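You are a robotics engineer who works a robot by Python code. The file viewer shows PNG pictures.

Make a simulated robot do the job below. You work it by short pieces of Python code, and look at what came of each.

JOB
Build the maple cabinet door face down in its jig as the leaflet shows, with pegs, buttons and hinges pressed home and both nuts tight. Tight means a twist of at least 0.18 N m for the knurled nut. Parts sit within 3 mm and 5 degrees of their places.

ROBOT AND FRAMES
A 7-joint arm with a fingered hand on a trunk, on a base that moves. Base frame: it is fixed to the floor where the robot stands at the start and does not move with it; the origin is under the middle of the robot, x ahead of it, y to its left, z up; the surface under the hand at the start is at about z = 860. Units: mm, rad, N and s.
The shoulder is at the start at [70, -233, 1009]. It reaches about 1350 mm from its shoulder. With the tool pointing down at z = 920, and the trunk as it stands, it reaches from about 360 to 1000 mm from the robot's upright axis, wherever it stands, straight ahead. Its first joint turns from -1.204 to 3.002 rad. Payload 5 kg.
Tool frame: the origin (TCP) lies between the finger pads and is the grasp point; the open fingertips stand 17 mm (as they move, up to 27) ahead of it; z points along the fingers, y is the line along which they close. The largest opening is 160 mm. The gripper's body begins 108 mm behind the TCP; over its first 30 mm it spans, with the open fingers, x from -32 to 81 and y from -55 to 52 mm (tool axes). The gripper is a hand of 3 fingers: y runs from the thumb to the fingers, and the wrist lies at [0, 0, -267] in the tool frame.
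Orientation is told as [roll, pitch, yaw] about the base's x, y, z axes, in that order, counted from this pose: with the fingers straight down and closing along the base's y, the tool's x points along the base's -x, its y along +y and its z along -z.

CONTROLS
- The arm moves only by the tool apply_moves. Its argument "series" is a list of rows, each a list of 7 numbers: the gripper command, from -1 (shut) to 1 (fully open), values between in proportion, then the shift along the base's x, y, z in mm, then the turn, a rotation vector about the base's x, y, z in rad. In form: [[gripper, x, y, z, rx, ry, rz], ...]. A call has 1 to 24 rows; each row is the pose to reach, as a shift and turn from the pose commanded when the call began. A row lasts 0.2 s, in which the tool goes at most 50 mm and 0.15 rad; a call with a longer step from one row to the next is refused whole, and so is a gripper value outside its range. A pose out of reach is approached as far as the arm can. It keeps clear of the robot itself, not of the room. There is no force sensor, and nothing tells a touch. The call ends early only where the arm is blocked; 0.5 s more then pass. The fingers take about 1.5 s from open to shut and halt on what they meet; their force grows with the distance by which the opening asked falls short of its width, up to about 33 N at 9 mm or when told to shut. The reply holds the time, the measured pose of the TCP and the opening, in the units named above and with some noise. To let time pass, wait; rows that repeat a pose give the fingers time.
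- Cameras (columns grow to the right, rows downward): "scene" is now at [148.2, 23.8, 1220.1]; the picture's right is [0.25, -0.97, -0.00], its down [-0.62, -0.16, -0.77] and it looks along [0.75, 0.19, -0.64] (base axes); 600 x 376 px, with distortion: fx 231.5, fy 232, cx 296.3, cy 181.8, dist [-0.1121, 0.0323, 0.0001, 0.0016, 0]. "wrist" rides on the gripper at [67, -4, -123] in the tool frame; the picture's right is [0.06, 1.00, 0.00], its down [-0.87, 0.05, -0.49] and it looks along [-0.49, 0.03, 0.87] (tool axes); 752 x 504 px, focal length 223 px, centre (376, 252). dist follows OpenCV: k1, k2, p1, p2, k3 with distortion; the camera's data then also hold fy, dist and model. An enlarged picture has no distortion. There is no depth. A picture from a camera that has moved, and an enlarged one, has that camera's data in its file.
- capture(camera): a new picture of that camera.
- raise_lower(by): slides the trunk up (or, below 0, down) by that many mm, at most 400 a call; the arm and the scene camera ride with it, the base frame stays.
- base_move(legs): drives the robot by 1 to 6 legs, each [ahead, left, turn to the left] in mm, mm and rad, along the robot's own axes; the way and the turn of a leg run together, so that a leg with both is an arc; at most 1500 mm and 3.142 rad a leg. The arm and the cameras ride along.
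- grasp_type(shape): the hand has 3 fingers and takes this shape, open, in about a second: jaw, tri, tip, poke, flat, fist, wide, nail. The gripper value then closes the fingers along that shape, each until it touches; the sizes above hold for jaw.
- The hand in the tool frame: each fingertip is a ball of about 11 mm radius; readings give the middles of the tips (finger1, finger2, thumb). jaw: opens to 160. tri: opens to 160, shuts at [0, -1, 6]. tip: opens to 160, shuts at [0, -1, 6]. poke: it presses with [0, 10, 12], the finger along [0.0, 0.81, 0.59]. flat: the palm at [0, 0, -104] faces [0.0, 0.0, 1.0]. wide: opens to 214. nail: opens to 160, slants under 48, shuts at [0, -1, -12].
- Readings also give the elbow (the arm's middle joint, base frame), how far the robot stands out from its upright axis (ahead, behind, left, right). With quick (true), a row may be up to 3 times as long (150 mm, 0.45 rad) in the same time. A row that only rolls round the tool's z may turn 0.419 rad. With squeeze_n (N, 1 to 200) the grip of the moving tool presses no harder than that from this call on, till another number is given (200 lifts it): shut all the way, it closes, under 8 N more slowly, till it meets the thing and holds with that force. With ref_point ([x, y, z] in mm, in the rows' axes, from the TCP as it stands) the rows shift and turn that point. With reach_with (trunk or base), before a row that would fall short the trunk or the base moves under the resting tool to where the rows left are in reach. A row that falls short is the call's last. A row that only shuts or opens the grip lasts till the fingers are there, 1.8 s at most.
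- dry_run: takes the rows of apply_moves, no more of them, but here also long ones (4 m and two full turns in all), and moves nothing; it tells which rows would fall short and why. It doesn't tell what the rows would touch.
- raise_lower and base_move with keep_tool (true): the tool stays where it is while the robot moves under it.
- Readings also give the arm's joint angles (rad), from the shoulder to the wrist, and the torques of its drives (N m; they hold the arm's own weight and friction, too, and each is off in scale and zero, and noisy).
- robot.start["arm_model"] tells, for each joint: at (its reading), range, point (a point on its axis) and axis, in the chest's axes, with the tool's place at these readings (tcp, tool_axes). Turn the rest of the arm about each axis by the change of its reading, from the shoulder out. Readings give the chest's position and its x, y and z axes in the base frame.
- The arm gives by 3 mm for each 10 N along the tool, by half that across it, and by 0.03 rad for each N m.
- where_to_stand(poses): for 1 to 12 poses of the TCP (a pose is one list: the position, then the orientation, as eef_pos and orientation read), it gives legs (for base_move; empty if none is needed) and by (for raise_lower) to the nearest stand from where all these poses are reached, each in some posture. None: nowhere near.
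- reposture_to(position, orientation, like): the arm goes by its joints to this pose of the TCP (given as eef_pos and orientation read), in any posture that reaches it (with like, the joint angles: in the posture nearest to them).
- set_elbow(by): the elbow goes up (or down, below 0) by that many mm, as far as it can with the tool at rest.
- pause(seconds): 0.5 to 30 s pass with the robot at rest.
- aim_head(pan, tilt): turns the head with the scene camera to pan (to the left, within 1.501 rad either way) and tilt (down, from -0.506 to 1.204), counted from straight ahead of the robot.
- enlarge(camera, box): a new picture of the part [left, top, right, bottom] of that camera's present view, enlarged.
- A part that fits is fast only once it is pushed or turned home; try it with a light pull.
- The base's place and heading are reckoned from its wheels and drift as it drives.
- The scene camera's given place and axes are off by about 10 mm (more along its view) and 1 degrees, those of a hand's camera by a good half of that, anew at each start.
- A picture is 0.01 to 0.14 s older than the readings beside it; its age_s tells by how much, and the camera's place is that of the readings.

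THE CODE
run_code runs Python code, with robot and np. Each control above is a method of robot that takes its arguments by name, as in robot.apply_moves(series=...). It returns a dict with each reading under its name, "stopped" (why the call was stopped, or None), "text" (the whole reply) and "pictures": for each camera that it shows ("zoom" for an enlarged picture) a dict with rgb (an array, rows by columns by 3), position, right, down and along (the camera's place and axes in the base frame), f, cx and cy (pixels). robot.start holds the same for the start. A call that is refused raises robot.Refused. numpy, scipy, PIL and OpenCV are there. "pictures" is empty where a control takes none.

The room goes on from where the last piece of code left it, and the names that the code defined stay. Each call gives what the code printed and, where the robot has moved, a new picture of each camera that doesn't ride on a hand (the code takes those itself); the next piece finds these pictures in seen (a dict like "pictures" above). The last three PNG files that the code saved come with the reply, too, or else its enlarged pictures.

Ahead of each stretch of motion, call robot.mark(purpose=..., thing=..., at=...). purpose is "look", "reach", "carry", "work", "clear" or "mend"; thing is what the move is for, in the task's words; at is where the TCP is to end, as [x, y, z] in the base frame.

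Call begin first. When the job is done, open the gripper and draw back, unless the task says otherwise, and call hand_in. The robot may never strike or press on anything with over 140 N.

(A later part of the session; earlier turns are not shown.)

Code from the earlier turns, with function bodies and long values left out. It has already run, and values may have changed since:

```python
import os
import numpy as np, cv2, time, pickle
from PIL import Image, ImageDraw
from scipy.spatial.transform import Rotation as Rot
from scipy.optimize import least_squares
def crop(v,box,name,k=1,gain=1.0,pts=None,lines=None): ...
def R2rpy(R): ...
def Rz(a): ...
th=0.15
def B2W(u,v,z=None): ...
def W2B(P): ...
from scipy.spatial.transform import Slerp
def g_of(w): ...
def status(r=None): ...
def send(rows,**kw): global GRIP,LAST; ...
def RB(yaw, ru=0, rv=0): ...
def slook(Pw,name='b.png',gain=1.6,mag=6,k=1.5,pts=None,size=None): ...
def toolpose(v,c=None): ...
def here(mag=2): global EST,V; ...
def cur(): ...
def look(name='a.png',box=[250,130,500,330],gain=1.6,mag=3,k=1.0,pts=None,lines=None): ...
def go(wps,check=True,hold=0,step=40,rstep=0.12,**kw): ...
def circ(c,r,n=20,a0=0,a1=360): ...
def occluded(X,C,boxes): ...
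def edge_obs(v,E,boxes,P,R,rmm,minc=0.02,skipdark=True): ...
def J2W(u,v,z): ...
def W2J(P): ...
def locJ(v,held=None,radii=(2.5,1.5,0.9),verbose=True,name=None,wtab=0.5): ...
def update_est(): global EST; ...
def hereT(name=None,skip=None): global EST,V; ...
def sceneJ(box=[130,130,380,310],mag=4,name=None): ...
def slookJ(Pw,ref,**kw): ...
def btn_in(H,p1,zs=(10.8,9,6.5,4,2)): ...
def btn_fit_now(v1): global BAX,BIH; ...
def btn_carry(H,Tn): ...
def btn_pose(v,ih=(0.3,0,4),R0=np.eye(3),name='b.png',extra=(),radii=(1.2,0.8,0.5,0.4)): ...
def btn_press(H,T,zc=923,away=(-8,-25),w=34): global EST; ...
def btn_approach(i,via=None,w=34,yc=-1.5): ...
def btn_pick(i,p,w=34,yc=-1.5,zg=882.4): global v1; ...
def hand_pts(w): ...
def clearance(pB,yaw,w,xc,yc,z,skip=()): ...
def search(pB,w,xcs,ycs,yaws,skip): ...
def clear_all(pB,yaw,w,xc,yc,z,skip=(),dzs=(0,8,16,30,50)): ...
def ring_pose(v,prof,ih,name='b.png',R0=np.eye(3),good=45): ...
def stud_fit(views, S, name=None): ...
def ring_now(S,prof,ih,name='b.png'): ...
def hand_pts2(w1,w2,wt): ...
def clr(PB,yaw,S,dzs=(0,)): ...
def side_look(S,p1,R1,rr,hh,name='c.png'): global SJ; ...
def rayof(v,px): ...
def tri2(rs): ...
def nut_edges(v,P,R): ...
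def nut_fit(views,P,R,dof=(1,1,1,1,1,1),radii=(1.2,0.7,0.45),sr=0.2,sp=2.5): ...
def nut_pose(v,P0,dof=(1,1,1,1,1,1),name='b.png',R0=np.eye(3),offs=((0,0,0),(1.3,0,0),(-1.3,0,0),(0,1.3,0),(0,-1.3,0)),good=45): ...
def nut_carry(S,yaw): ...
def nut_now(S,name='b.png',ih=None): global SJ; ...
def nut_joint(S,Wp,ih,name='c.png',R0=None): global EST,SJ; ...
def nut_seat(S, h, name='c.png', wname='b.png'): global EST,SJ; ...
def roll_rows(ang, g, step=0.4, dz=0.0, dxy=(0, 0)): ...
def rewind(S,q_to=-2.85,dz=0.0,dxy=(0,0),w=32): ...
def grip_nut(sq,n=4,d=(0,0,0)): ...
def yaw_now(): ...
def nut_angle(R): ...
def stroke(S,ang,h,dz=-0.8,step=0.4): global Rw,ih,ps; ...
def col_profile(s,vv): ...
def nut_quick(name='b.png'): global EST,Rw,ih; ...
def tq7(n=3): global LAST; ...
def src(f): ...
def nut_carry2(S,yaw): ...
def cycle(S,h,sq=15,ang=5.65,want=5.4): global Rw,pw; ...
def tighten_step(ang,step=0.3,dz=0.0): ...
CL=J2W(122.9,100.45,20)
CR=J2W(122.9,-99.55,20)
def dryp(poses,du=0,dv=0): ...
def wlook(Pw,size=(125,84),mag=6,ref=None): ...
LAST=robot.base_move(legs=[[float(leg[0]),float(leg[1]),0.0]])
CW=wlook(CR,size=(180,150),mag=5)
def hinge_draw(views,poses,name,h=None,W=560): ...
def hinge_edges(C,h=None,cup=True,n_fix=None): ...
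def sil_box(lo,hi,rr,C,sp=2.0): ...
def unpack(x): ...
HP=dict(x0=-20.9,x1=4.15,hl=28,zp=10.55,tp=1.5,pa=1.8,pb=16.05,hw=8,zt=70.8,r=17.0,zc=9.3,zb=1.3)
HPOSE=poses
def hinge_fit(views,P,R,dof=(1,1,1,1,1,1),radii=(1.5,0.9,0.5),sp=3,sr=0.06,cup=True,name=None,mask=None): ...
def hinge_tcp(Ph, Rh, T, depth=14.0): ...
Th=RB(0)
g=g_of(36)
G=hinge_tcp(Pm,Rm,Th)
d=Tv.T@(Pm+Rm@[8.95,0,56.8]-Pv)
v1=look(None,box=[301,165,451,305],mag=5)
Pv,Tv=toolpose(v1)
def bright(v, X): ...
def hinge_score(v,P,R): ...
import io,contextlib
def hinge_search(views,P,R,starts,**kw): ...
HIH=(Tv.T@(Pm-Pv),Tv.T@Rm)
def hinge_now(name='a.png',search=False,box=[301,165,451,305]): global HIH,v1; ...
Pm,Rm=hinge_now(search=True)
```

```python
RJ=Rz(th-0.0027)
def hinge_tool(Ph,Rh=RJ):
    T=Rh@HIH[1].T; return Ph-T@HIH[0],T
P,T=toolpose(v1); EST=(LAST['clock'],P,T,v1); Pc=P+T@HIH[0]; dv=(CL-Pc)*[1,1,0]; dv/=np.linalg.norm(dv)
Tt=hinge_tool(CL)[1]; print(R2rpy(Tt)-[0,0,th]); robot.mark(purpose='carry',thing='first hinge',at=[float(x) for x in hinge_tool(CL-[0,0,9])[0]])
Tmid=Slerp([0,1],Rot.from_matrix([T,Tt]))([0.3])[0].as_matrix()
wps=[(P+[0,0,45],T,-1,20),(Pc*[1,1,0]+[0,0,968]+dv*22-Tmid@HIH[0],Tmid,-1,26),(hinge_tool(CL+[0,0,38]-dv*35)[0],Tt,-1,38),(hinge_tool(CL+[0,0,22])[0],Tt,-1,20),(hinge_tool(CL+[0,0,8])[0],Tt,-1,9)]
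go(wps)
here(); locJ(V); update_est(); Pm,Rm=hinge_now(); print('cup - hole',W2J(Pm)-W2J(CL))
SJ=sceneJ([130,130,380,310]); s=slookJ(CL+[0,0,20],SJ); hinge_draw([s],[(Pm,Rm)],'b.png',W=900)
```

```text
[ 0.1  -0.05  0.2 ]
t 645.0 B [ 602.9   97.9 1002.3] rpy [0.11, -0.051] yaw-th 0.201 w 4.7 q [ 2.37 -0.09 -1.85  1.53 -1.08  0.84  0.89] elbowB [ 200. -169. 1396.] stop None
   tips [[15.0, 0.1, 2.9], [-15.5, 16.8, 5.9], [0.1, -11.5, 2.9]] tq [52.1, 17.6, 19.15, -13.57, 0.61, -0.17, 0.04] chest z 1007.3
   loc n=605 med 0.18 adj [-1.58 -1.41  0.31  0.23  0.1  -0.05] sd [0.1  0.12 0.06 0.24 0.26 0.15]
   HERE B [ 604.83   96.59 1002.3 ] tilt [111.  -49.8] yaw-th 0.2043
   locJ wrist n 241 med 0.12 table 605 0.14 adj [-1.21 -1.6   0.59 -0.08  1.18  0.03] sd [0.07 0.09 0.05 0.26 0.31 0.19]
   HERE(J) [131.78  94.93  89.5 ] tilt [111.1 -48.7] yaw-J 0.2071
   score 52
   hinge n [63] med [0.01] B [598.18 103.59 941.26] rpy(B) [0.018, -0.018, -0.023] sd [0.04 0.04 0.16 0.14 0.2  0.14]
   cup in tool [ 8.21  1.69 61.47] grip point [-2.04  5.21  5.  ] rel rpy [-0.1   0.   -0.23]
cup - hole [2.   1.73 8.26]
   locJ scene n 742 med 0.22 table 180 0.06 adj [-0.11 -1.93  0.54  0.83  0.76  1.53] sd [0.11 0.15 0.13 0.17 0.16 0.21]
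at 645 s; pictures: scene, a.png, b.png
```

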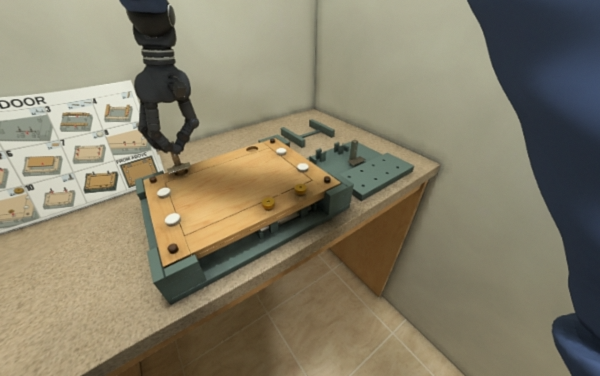

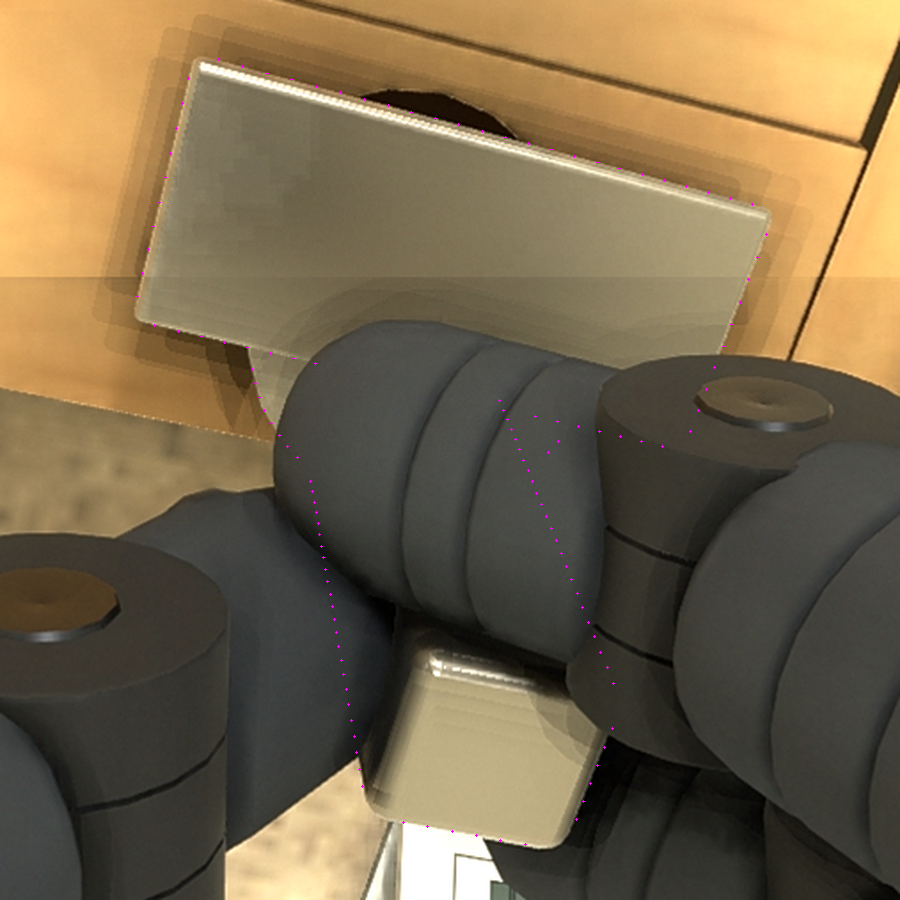

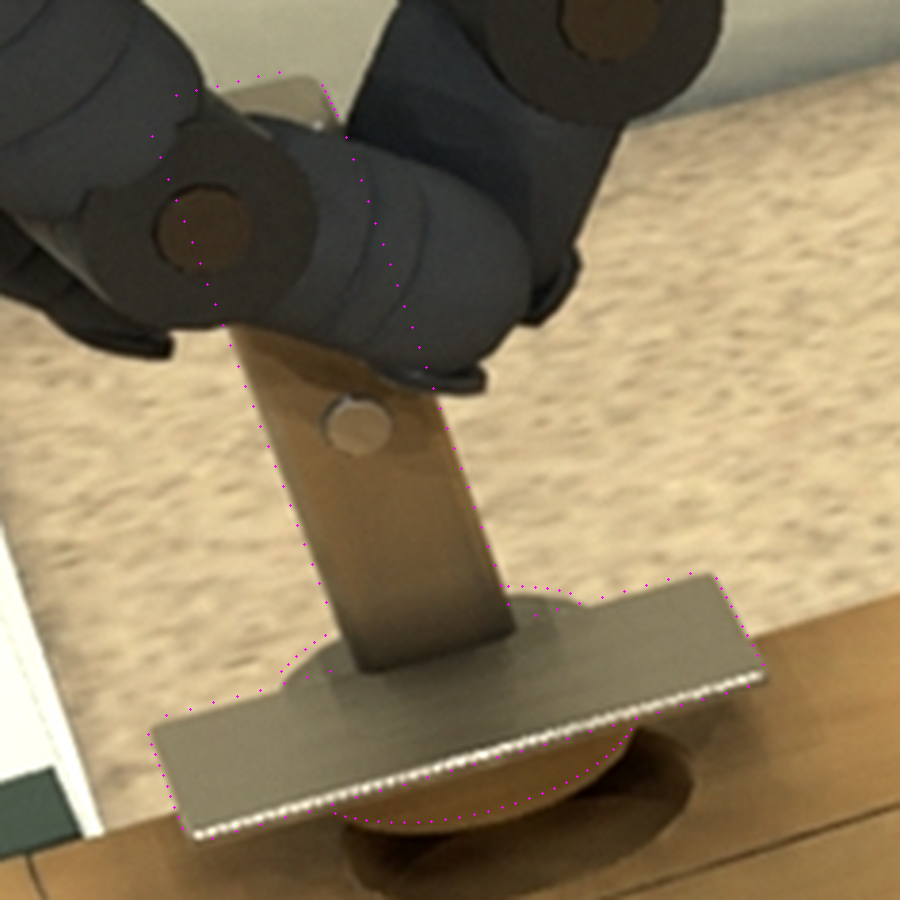

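```python
HP['zb']=0.2
def hole_fit(views,C,Ph,Rh,name=None,r=17.5):
    def E_of(v,C):
        E=circ((0,0,0),r,72); X=C+E[:,:3]; h=HP
        boxes=[((h['x0']-1,-29,h['zp']-2.5),(h['x1']+1,29,h['zp']+1)),((-18,-18,-1),(18,18,10)),((1,-9,9),(17,9,72))]
        if Ph is not None: E=E[~occluded((X-Ph)@Rh,Rh.T@(v.pos-Ph),boxes)]
        return E
    X=C.copy()
    for q in (1.2,0.7,0.45):
        O=[edge_obs(v,E_of(v,X),[],X,np.eye(3),q,skipdark=False) for v in views]
        def f(x,raw=False):
            rr=[((v.proj(X+[x[0],x[1],0]+o[:,:3]*(1+x[2]/r))-o[:,3:5])*o[:,5:7]).sum(1)/o[:,7] for v,o in zip(views,O) if len(o)]; rr=np.concatenate(rr)/0.15
            return np.r_[np.sign(rr)*np.sqrt(np.log1p(rr*rr)),x[:2]/1.0,x[2]/0.15]
        x=least_squares(f,np.zeros(3)).x; X=X+[x[0],x[1],0]
    print('   hole n',[len(o) for o in O],'J',W2J(X),'r %.2f'%(r+x[2]))
    if name:
        ims=[]
        for v in views:
            uv=v.proj(X+circ((0,0,0),r+x[2],72)[:,:3]); c=uv.mean(0); n=int(26*v.f/np.linalg.norm(X-v.pos)); lo=(c-n).astype(int); k=600/(2*n); im=crop(v,[*lo,*(lo+2*n)],'_t.png',k,1.6); dr=ImageDraw.Draw(im)
            for a in (uv-lo+.5)*k: dr.ellipse([a[0]-1.2,a[1]-1.2,a[0]+1.2,a[1]+1.2],fill=(255,0,255))
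            ims.append(im)
        os.remove('_t.png'); o=Image.new('RGB',(600*len(ims),600)); [o.paste(im,(600*i,0)) for i,im in enumerate(ims)]; o.save(name)
    return X
Xs=hole_fit([s],CL,Pm,Rm); Xw=hole_fit([v1],CL,Pm,Rm); Xb=hole_fit([s,v1],CL,Pm,Rm,name='a.png')
Ps,Rs=hinge_fit([s],Pm,Rm,dof=(0,1,1,0,0,0),radii=(1.0,0.6),name='b.png'); print('scene: cup - hole',W2J(Ps)-W2J(Xs))
Pb,Rb=hinge_fit([s,v1],Pm,Rm,radii=(0.8,0.5),mask=bright); print('both: cup - hole',W2J(Pb)-W2J(Xb))
Xr=hole_fit([CW],CR,None,None,name='c.png')
```

```text
hole n [32] J [122.5  100.29  20.  ] r 17.37
   hole n [7] J [123.02 100.54  20.  ] r 17.50
   hole n [30, 6] J [122.77 100.25  20.  ] r 17.45
   hinge n [98] med [0.2] B [598.18 103.51 941.25] rpy(B) [0.018, -0.018, -0.023] sd [0.04 0.06]
scene: cup - hole [2.4  1.81 8.25]
   hinge n [94, 67] med [0.2, 0.03] B [598.14 103.55 941.31] rpy(B) [0.017, -0.017, -0.024] sd [0.03 0.03 0.07 0.11 0.18 0.14]
both: cup - hole [2.1  1.89 8.31]
   hole n [66] J [122.51 -99.59  20.  ] r 17.55
at 645 s; pictures: a.png, b.png, c.png
```

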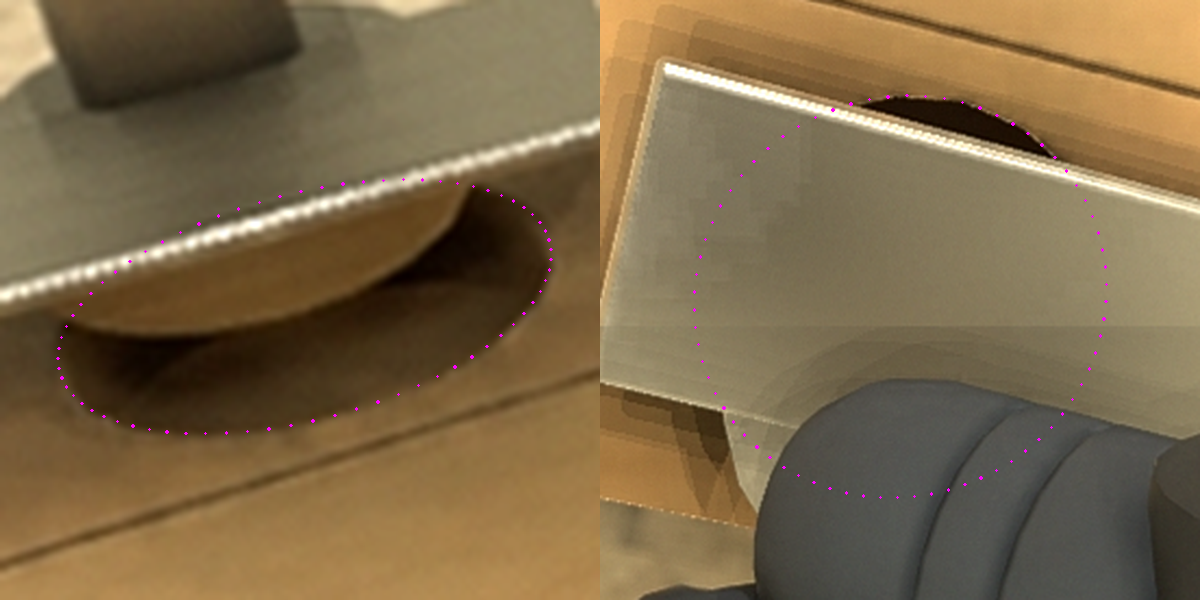

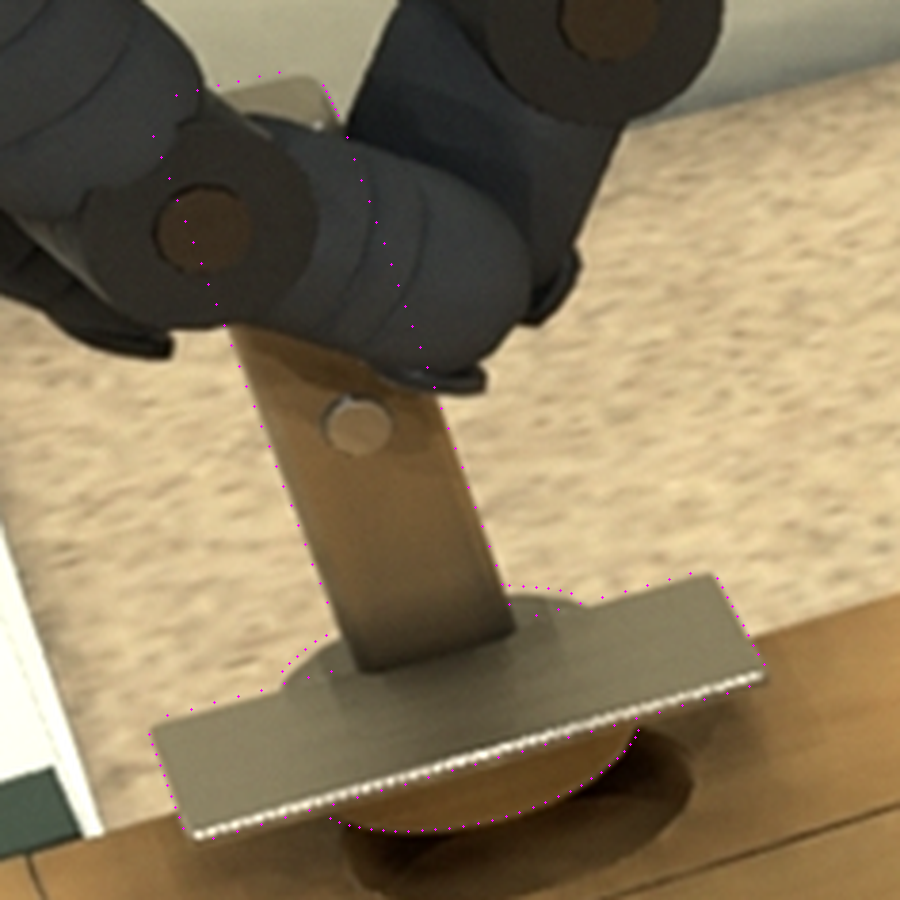

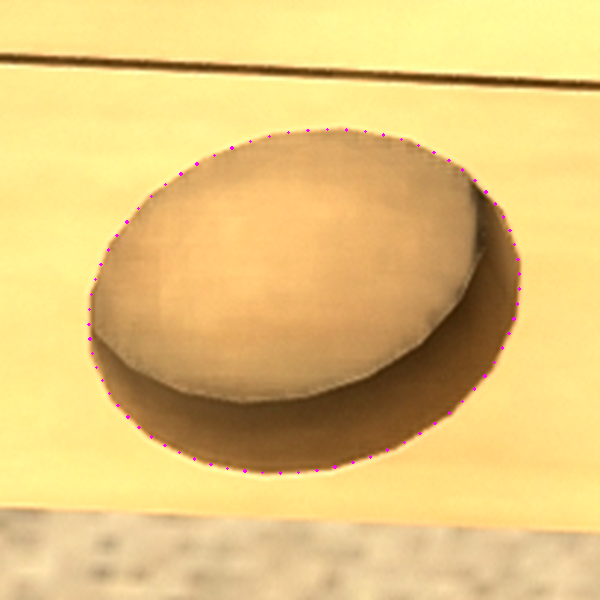

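```python
CL=J2W(122.75,100.3,20); CR=J2W(122.6,-99.6,20)
def hinge_meas(C,name='a.png',sname=None):
    global SJ
    here(); locJ(V); update_est(); Pm,Rm=hinge_now(name); print('   cup - hole',W2J(Pm)-W2J(C))
    if sname:
        SJ=sceneJ([130,130,380,310]); s=slookJ(C+[0,0,20],SJ); hinge_draw([s],[(Pm,Rm)],sname,W=900)
    return Pm,Rm
p,t=hinge_tool(CL+[0,0,2.5]); go([(p,t,-1,3.5)])
Pm,Rm=hinge_meas(CL,sname='b.png')
```

```text
t 646.3 B [600.68  96.62 995.5 ] rpy [0.095, -0.033] yaw-th 0.220 w 4.4 q [ 2.37 -0.1  -1.86  1.53 -1.09  0.85  0.87] elbowB [ 199. -161. 1400.] stop None
   tips [[15.3, -0.8, 3.8], [-15.5, 16.8, 5.9], [0.1, -11.5, 2.9]] tq [52.28, 17.6, 18.43, -13.34, 0.59, -0.21, 0.05] chest z 1007.3
   loc n=578 med 0.18 adj [-0.77 -0.69  1.07 -0.61  0.82 -0.24] sd [0.1  0.12 0.06 0.23 0.25 0.15]
   HERE B [602.44  95.57 995.53] tilt [ 98.1 -33.1] yaw-th 0.2223
   locJ wrist n 236 med 0.12 table 578 0.16 adj [-0.5  -0.86  1.34 -0.93  1.69 -0.09] sd [0.07 0.08 0.04 0.25 0.31 0.2 ]
   HERE(J) [129.3   93.94  82.74] tilt [ 98.1 -32.2] yaw-J 0.2251
   score 60
   hinge n [67] med [0.01] B [595.54 101.78 934.33] rpy(B) [0.008, -0.018, -0.012] sd [0.04 0.04 0.16 0.14 0.21 0.14]
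   cup in tool [ 7.4   1.79 61.68] grip point [-2.02  5.07  5.05] rel rpy [-0.1  -0.01 -0.23]
   cup - hole [-0.48  0.06  1.33]
   locJ scene n 739 med 0.24 table 166 0.07 adj [-0.14 -1.93  0.52  0.87  0.77  1.5 ] sd [0.11 0.15 0.13 0.17 0.16 0.21]
at 646 s; pictures: scene, a.png, b.png
```

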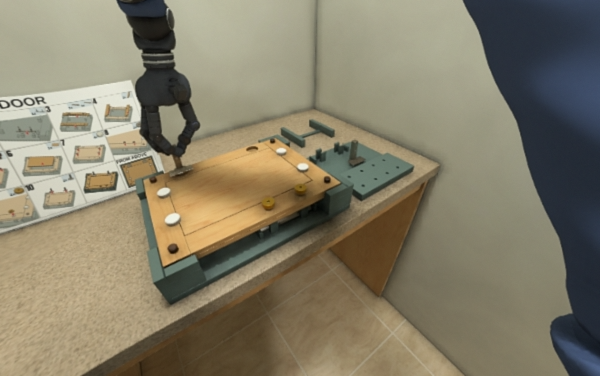

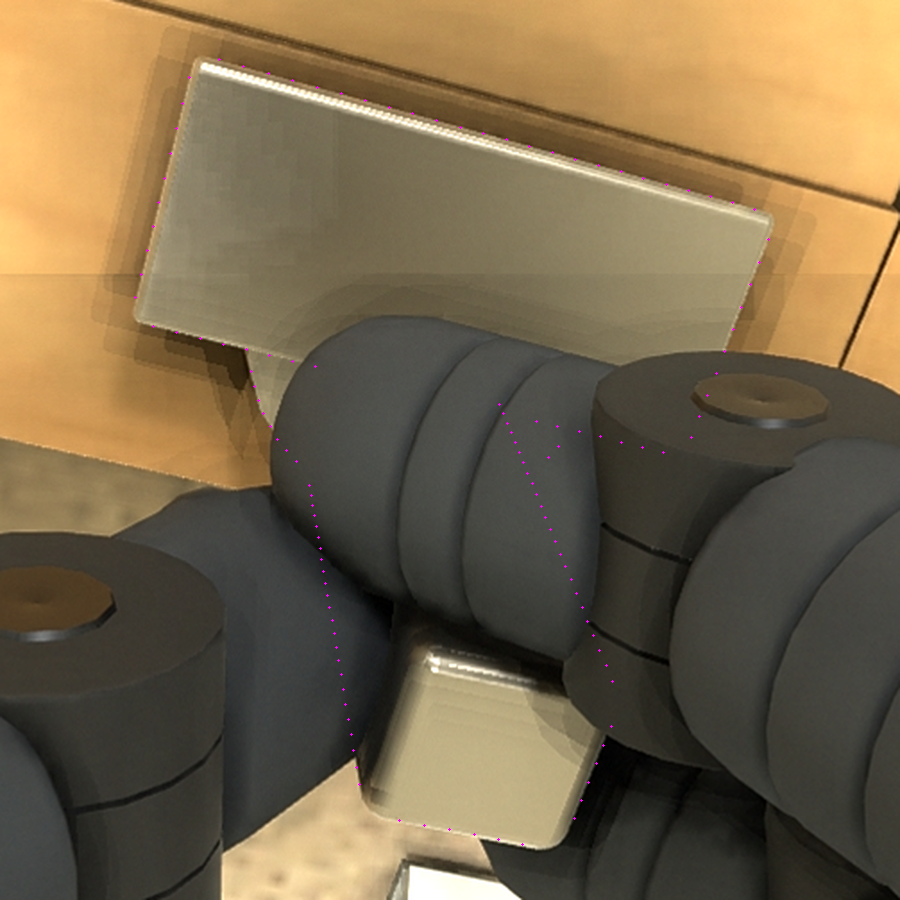

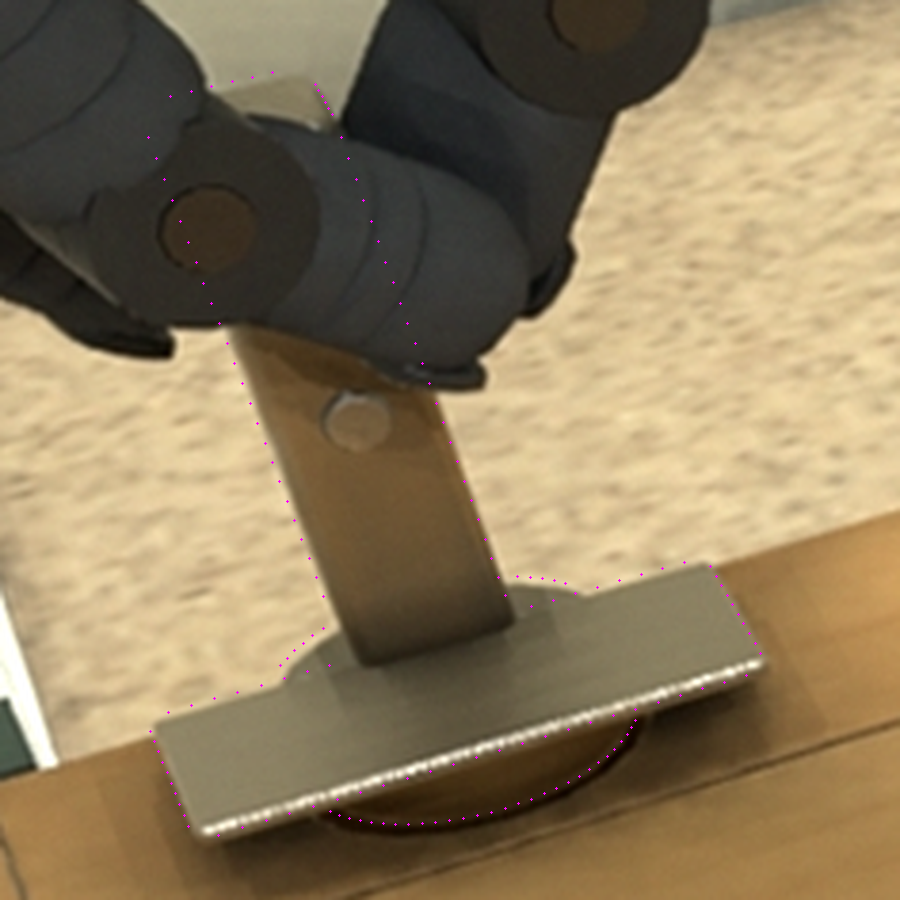

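```python
p,t=hinge_tool(CL+[0,0,-0.5]); p2,t=hinge_tool(CL+[0,0,-7.5])
go([(p,t,-1,2),(p2,t,-1,2.6)])
Pm,Rm=hinge_meas(CL,sname='b.png')
```

```text
t 647.8 B [602.36  97.68 987.  ] rpy [0.095, -0.007] yaw-th 0.230 w 4.4 q [ 2.37 -0.12 -1.87  1.51 -1.09  0.87  0.84] elbowB [ 211. -154. 1397.] stop None
   tips [[15.3, -0.8, 3.8], [-15.5, 16.8, 5.9], [0.1, -11.5, 2.9]] tq [52.11, 17.94, 17.73, -13.7, 0.51, -0.06, -0.03] chest z 1007.3
   loc n=585 med 0.17 adj [-1.82 -1.3   0.09 -1.07  1.38  0.54] sd [0.09 0.12 0.06 0.23 0.26 0.14]
   HERE B [604.4   96.07 986.9 ] tilt [97.4 -8. ] yaw-th 0.2341
   locJ wrist n 229 med 0.11 table 585 0.17 adj [-1.47 -1.59  0.36 -1.24  2.45  0.75] sd [0.07 0.08 0.04 0.25 0.31 0.2 ]
   HERE(J) [131.31  94.35  74.1 ] tilt [97.6 -6.9] yaw-J 0.2370
   score 41
   hinge n [51] med [0.03] B [596.62 102.32 925.18] rpy(B) [0.008, 0.006, 0.0] sd [0.05 0.05 0.22 0.17 0.25 0.19]
   cup in tool [ 6.63  2.17 62.38] grip point [-2.68  5.1   5.71] rel rpy [-0.09 -0.01 -0.23]
   cup - hole [ 0.59  0.61 -7.82]
   locJ scene n 752 med 0.25 table 166 0.07 adj [-0.17 -1.93  0.48  0.77  0.72  1.48] sd [0.11 0.15 0.13 0.17 0.16 0.21]
at 648 s; pictures: scene, a.png, b.png
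```

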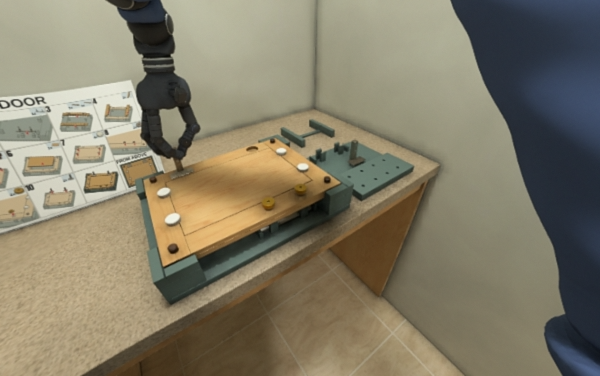

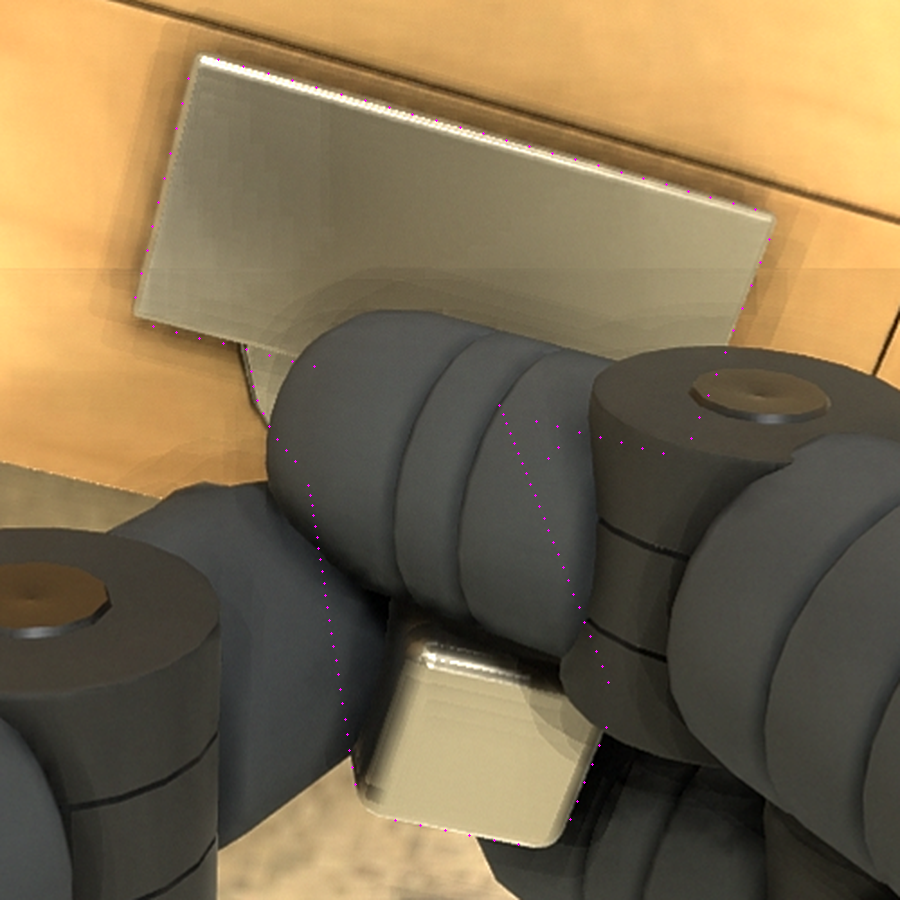

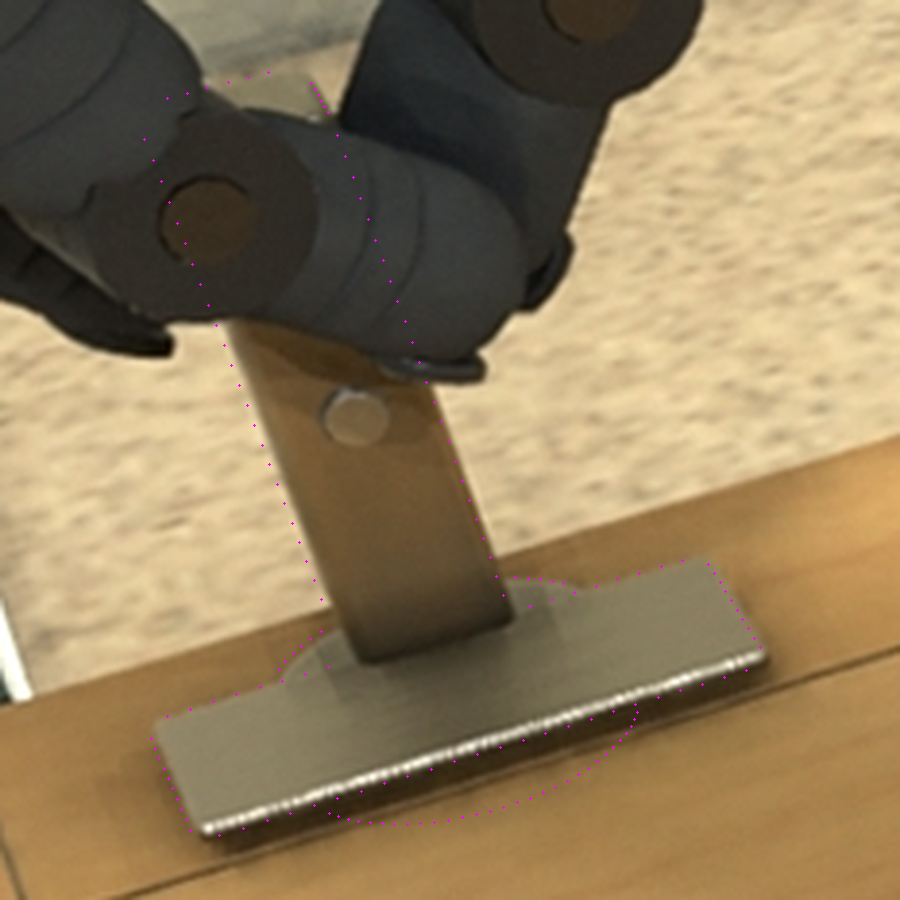

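```python
robot.mark(purpose='work',thing='first hinge',at=[float(x) for x in hinge_tool(CL-[0,0,9])[0]])
P,T=cur(); zc=P[2]-7.5
send([[-1,0,0,z_,0,0,0] for z_ in (-2,-4.5,-6.5,-7.5)]); status()
Pm,Rm=hinge_meas(CL,sname='b.png'); print('force ~',(cur()[0][2]-zc)/0.3)
```

```text
t 648.6 B [601.78  97.16 985.2 ] rpy [0.096, -0.009] yaw-th 0.232 w 4.4 q [ 2.37 -0.12 -1.87  1.51 -1.09  0.87  0.85] elbowB [ 209. -153. 1399.] stop None
   tips [[15.3, -0.8, 3.8], [-15.5, 16.8, 5.9], [0.1, -11.5, 2.9]] tq [44.12, 13.07, 13.11, -9.26, 0.49, -0.43, 0.12] chest z 1008.2
   loc n=587 med 0.17 adj [-0.55 -0.61 -0.11 -0.53  0.52  0.12] sd [0.09 0.12 0.06 0.23 0.25 0.14]
   HERE B [603.9   96.21 985.5 ] tilt [ 97.9 -10.8] yaw-th 0.2338
   locJ wrist n 226 med 0.12 table 587 0.15 adj [-0.19 -0.84  0.16 -0.76  1.57  0.4 ] sd [0.07 0.08 0.04 0.25 0.31 0.2 ]
   HERE(J) [130.82  94.55  72.69] tilt [98.1 -9.7] yaw-J 0.2368
   score 49
   hinge n [56] med [0.01] B [596.65 102.31 923.52] rpy(B) [-0.001, 0.004, -0.002] sd [0.04 0.05 0.31 0.21 0.32 0.17]
   cup in tool [ 6.35  1.79 62.59] grip point [-3.13  5.26  5.98] rel rpy [-0.1  -0.01 -0.24]
   cup - hole [ 0.63  0.6  -9.48]
   locJ scene n 742 med 0.24 table 160 0.06 adj [-0.06 -1.91  0.55  0.82  0.65  1.39] sd [0.11 0.15 0.13 0.17 0.16 0.21]
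force ~ 20.315269049835557
at 649 s; pictures: scene, a.png, b.png
```

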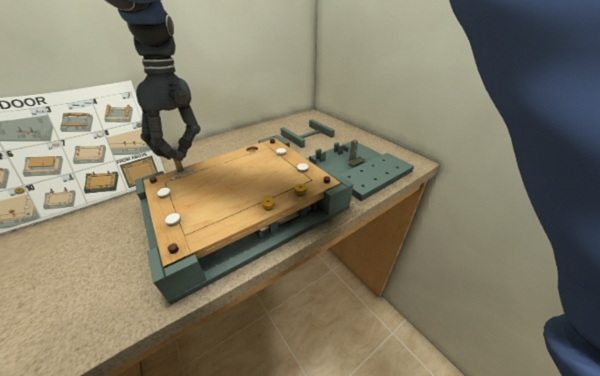

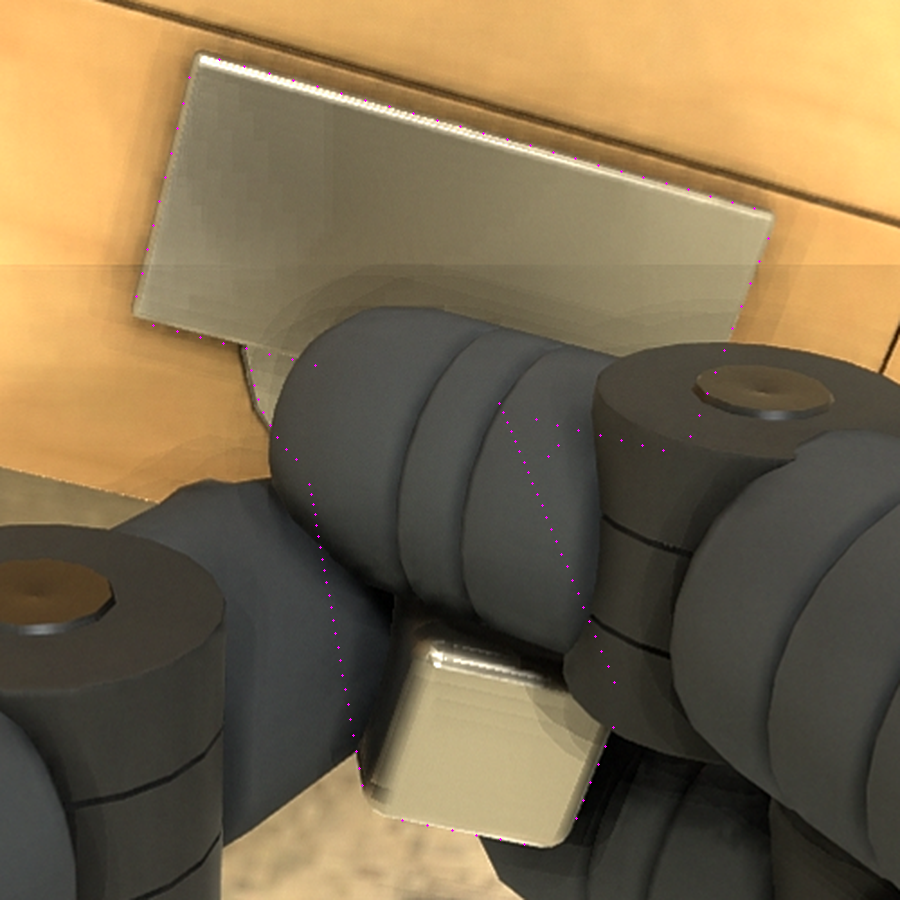

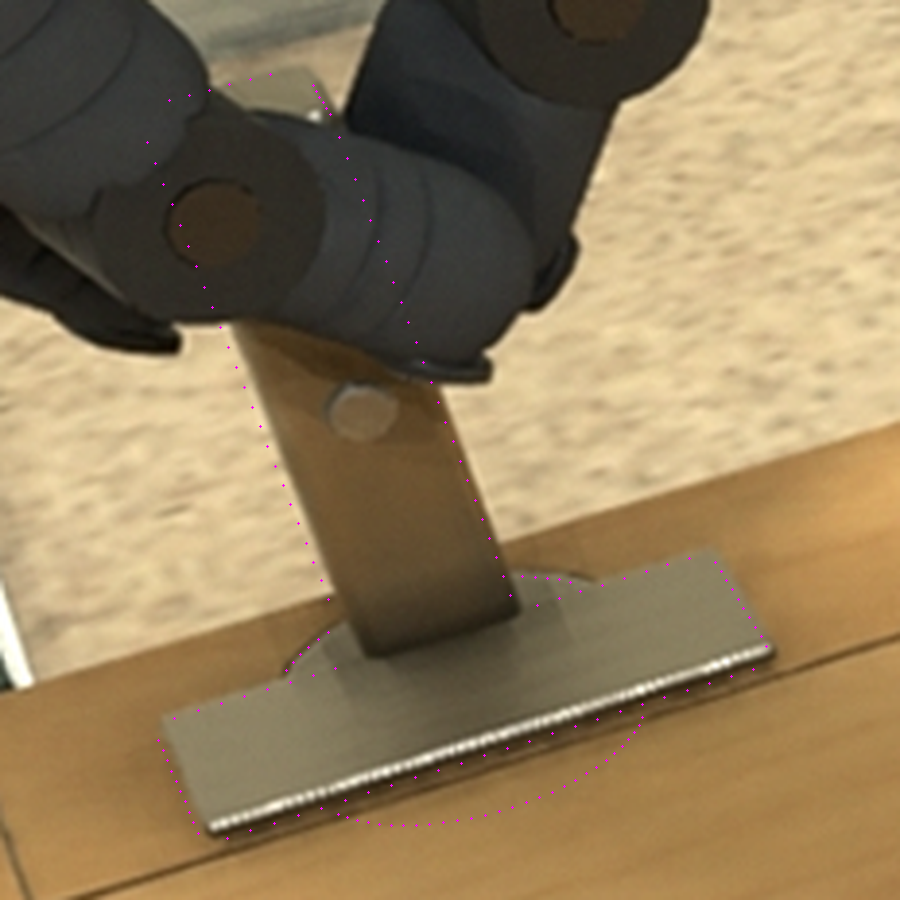

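```python
send([[-1,0,0,z_,0,0,0] for z_ in (-2,-4,-5)]); status(); zc-=5
Pm,Rm=hinge_meas(CL,name=None); print('force ~',(cur()[0][2]-zc)/0.3); zn=cur()[0][2]
up=zn-zc+2.6
send([[-1,0,0,z_,0,0,0] for z_ in (up*0.3,up*0.65,up*0.9,up)]); status(); zc+=up
Pm,Rm=hinge_meas(CL,sname='b.png'); print('force ~',(cur()[0][2]-zc)/0.3)
```

```text
t 649.3 B [601.66  97.08 983.8 ] rpy [0.098, -0.013] yaw-th 0.230 w 6.2 q [ 2.36 -0.11 -1.87  1.52 -1.09  0.86  0.85] elbowB [ 209. -159. 1394.] stop None
   tips [[14.9, -0.6, 4.2], [-14.8, 17.9, 4.8], [-0.4, -9.7, 2.7]] tq [36.72, 7.7, 10.83, -4.92, 0.86, -0.32, 0.0] chest z 1008.2
   loc n=588 med 0.18 adj [-0.02  0.11  0.51 -0.09  1.31  2.01] sd [0.09 0.12 0.06 0.22 0.25 0.14]
   HERE B [604.08  95.43 984.2 ] tilt [ 99.4 -14.6] yaw-th 0.2334
   locJ wrist n 217 med 0.11 table 588 0.17 adj [ 0.27 -0.13  0.76 -0.28  2.22  2.26] sd [0.07 0.08 0.04 0.25 0.3  0.2 ]
   HERE(J) [130.95  93.75  71.4 ] tilt [ 99.6 -13.7] yaw-J 0.2364
   score 45
   hinge n [56] med [0.02] B [596.65 102.3  923.61] rpy(B) [-0.001, 0.003, -0.002] sd [0.04 0.05 0.24 0.17 0.27 0.17]
   cup in tool [ 6.52  2.62 61.27] grip point [-3.16  6.2   4.7 ] rel rpy [-0.1  -0.01 -0.24]
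   cup - hole [ 0.63  0.58 -9.39]
force ~ 32.65527004128255
t 650.3 B [602.62  96.73 985.3 ] rpy [0.097, -0.01] yaw-th 0.233 w 5.4 q [ 2.37 -0.12 -1.88  1.52 -1.07  0.87  0.86] elbowB [ 206. -151. 1400.] stop None
   tips [[14.7, -0.7, 2.4], [-14.9, 17.8, 6.2], [-0.4, -9.7, 2.7]] tq [54.46, 16.76, 20.95, -15.9, 1.64, -0.27, 0.01] chest z 1009.7
   loc n=588 med 0.17 adj [-0.2  -1.4  -0.24  1.95  1.06 -0.  ] sd [0.09 0.12 0.06 0.23 0.25 0.14]
   HERE B [604.18  95.24 985.37] tilt [ 99.7 -10.3] yaw-th 0.2334
   locJ wrist n 233 med 0.12 table 588 0.16 adj [ 0.13 -1.57  0.04  1.54  2.14  0.18] sd [0.07 0.08 0.04 0.26 0.31 0.2 ]
   HERE(J) [131.08  93.61  72.57] tilt [99.7 -9.1] yaw-J 0.2363
   score 47
   hinge n [55] med [0.02] B [596.65 102.33 923.65] rpy(B) [-0.002, 0.002, -0.002] sd [0.04 0.05 0.25 0.18 0.26 0.17]
   cup in tool [ 6.34  2.71 62.44] grip point [-3.03  6.34  5.83] rel rpy [-0.1  -0.01 -0.23]
   cup - hole [ 0.63  0.62 -9.35]
   locJ scene n 733 med 0.24 table 162 0.06 adj [-0.14 -1.97  0.6   0.83  0.79  1.56] sd [0.11 0.15 0.13 0.17 0.16 0.21]
force ~ -4.756264115979624
at 650 s; pictures: scene, a.png, b.png
```

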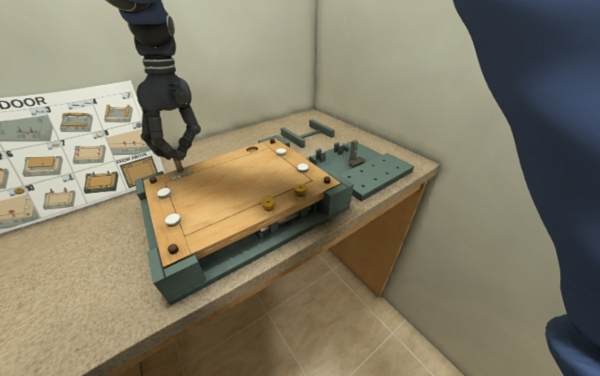

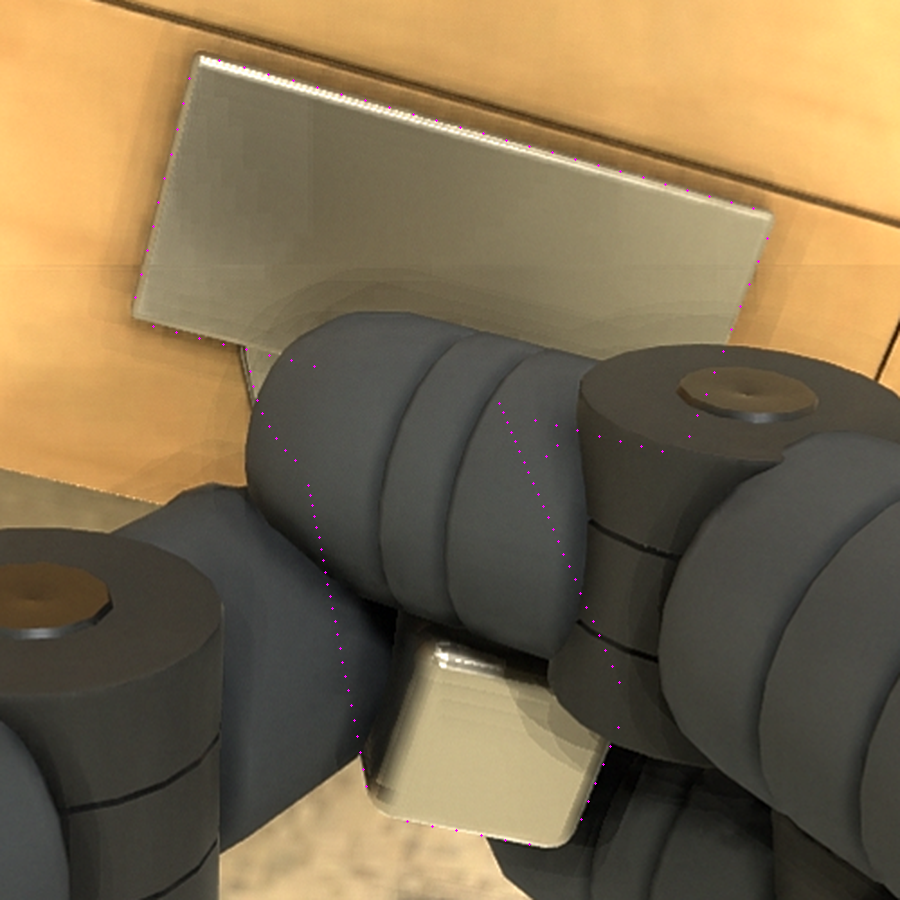

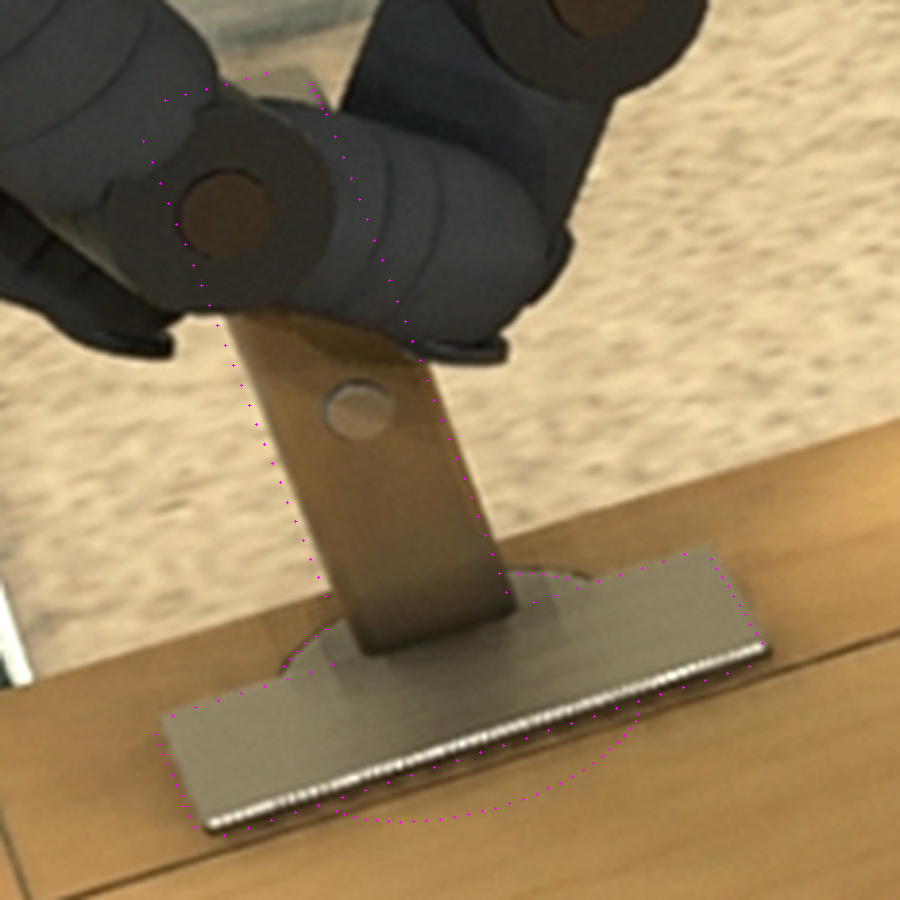

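```python
HL=(Pm.copy(),Rm.copy())
P,T=cur(); g=g_of(40)
robot.mark(purpose='clear',thing='first hinge',at=[float(P[0]),float(P[1]),1025.])
send([[g,0,0,-1,0,0,0]]); status(); EST=None
Ph,Rh=HPOSE[1]; T2=Rot.from_rotvec(B2W(0.05,0,0)).as_matrix()@RB(0.21)
def hinge_tcp2(Ph,Rh,T): return Ph+Rh@np.array([8.95,0,56.8])-T@np.array([-2.0,1.5,5.3])
G=hinge_tcp2(Ph,Rh,T2); P,T=cur(); dv=(G-P)*[1,1,0]; dv/=np.linalg.norm(dv)
robot.mark(purpose='reach',thing='second hinge',at=[float(x) for x in G])
go([(P+[0,0,30],T,g,18),(P+[0,0,46]+dv*30,T2,g,30),(G+[0,0,72]-dv*45,T2,g,42),(G+[0,0,48],T2,g,26),(G+[0,0,30],T2,g,14)])
v1=look(None,box=[301,160,451,305],mag=5); Pv,Tv=toolpose(v1)
Pm,Rm=hinge_fit([v1],Ph,Rh,name='a.png',sr=0.01,radii=(2.5,1.5,0.9,0.5)); print('post top in tool',Tv.T@(Pm+Rm@[8.95,0,70.8]-Pv))
SJ=sceneJ([130,130,380,310]); s=slookJ(CL+[0,0,20],SJ); hinge_fit([s],*HL,dof=(0,1,1,1,0,1),radii=(1.2,0.7),cup=False); crop(s,[0,0,s.img.shape[1],s.img.shape[0]],'b.png',1.8,gain=1.5)
```

```text
t 651.0 B [602.11  96.71 985.5 ] rpy [0.096, -0.008] yaw-th 0.233 w 8.8 q [ 2.37 -0.12 -1.89  1.52 -1.07  0.87  0.85] elbowB [ 206. -151. 1398.] stop None
   tips [[14.6, -0.1, 2.4], [-15.2, 21.1, 6.3], [0.0, -13.1, 3.3]] tq [52.42, 16.5, 19.34, -15.21, 1.11, -0.32, -0.03] chest z 1009.9
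t 656.0 B [ 447.66 -365.81  957.9 ] rpy [0.053, -0.009] yaw-th 0.213 w 40.2 q [ 2.42  0.41 -2.28  1.67 -1.17  0.77  0.26] elbowB [   3. -369. 1388.] stop None
   tips [[15.4, 31.0, 6.2], [-15.1, 30.8, 6.0], [0.5, -31.6, 5.3]] tq [58.59, -4.9, 19.66, -12.87, 0.27, -0.01, -0.01] chest z 1008.2
   hinge n [106] med [0.04] B [ 443.09 -363.16  866.93] rpy(B) [0.001, -0.018, -0.001] sd [0.05 0.04 0.23 0.14 0.17 0.13]
post top in tool [ 0.26  2.82 20.29]
   locJ scene n 754 med 0.24 table 174 0.07 adj [-0.13 -1.92  0.53  0.84  0.75  1.48] sd [0.11 0.16 0.13 0.22 0.15 0.21]
   hinge n [94] med [0.1] B [596.65 101.69 924.58] rpy(B) [-0.003, 0.002, -0.016] sd [0.07 0.07 0.2  0.45]
at 656 s; pictures: scene, a.png, b.png
```

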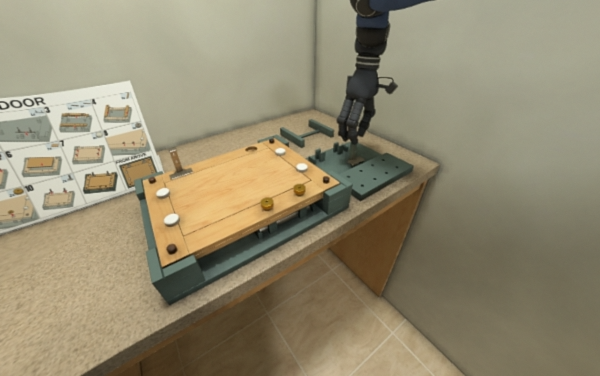

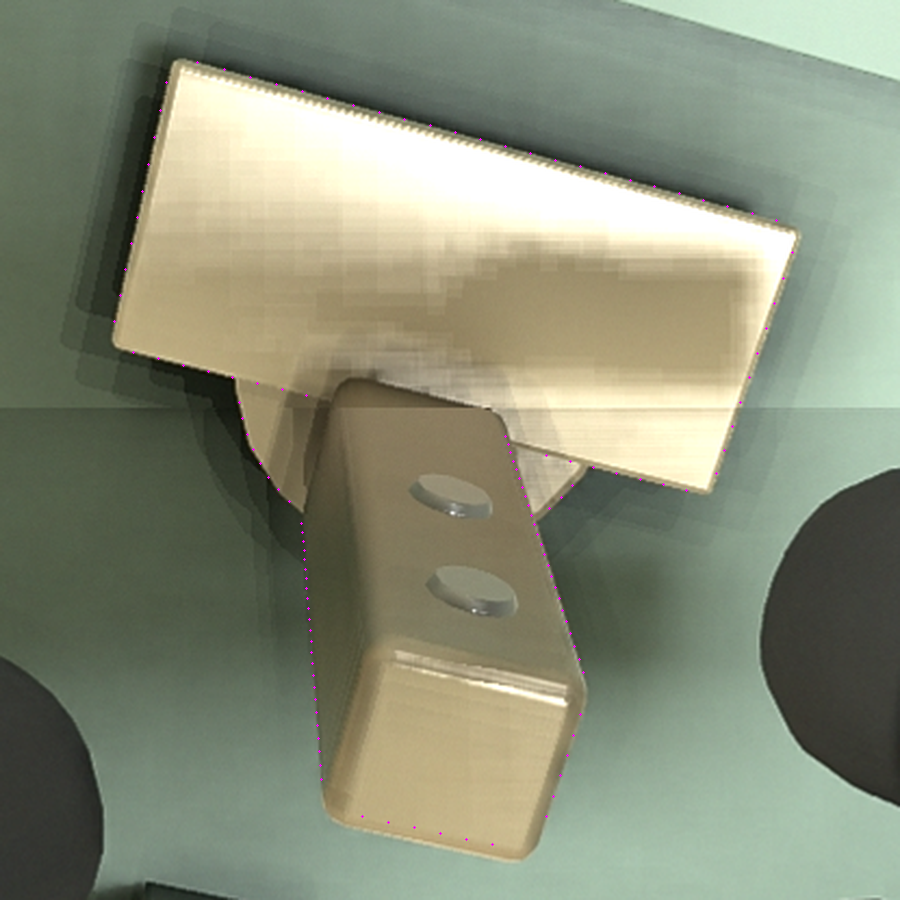

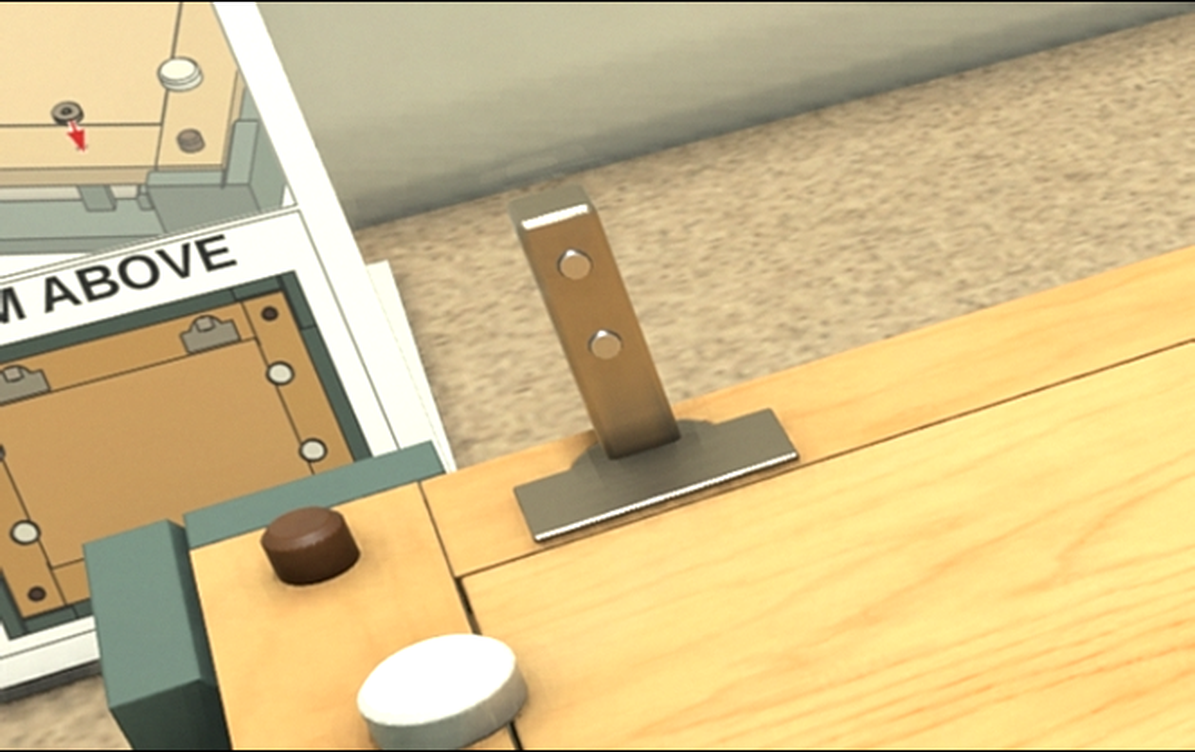

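```python
hinge_draw([s],[HL],'a.png',W=900)
uv=s.proj(CL[None])[0].astype(int); crop(s,[uv[0]-100,uv[1]-55,uv[0]+100,uv[1]+55],'b.png',6,gain=1.3)
```

```text
at 656 s; pictures: a.png, b.png
```

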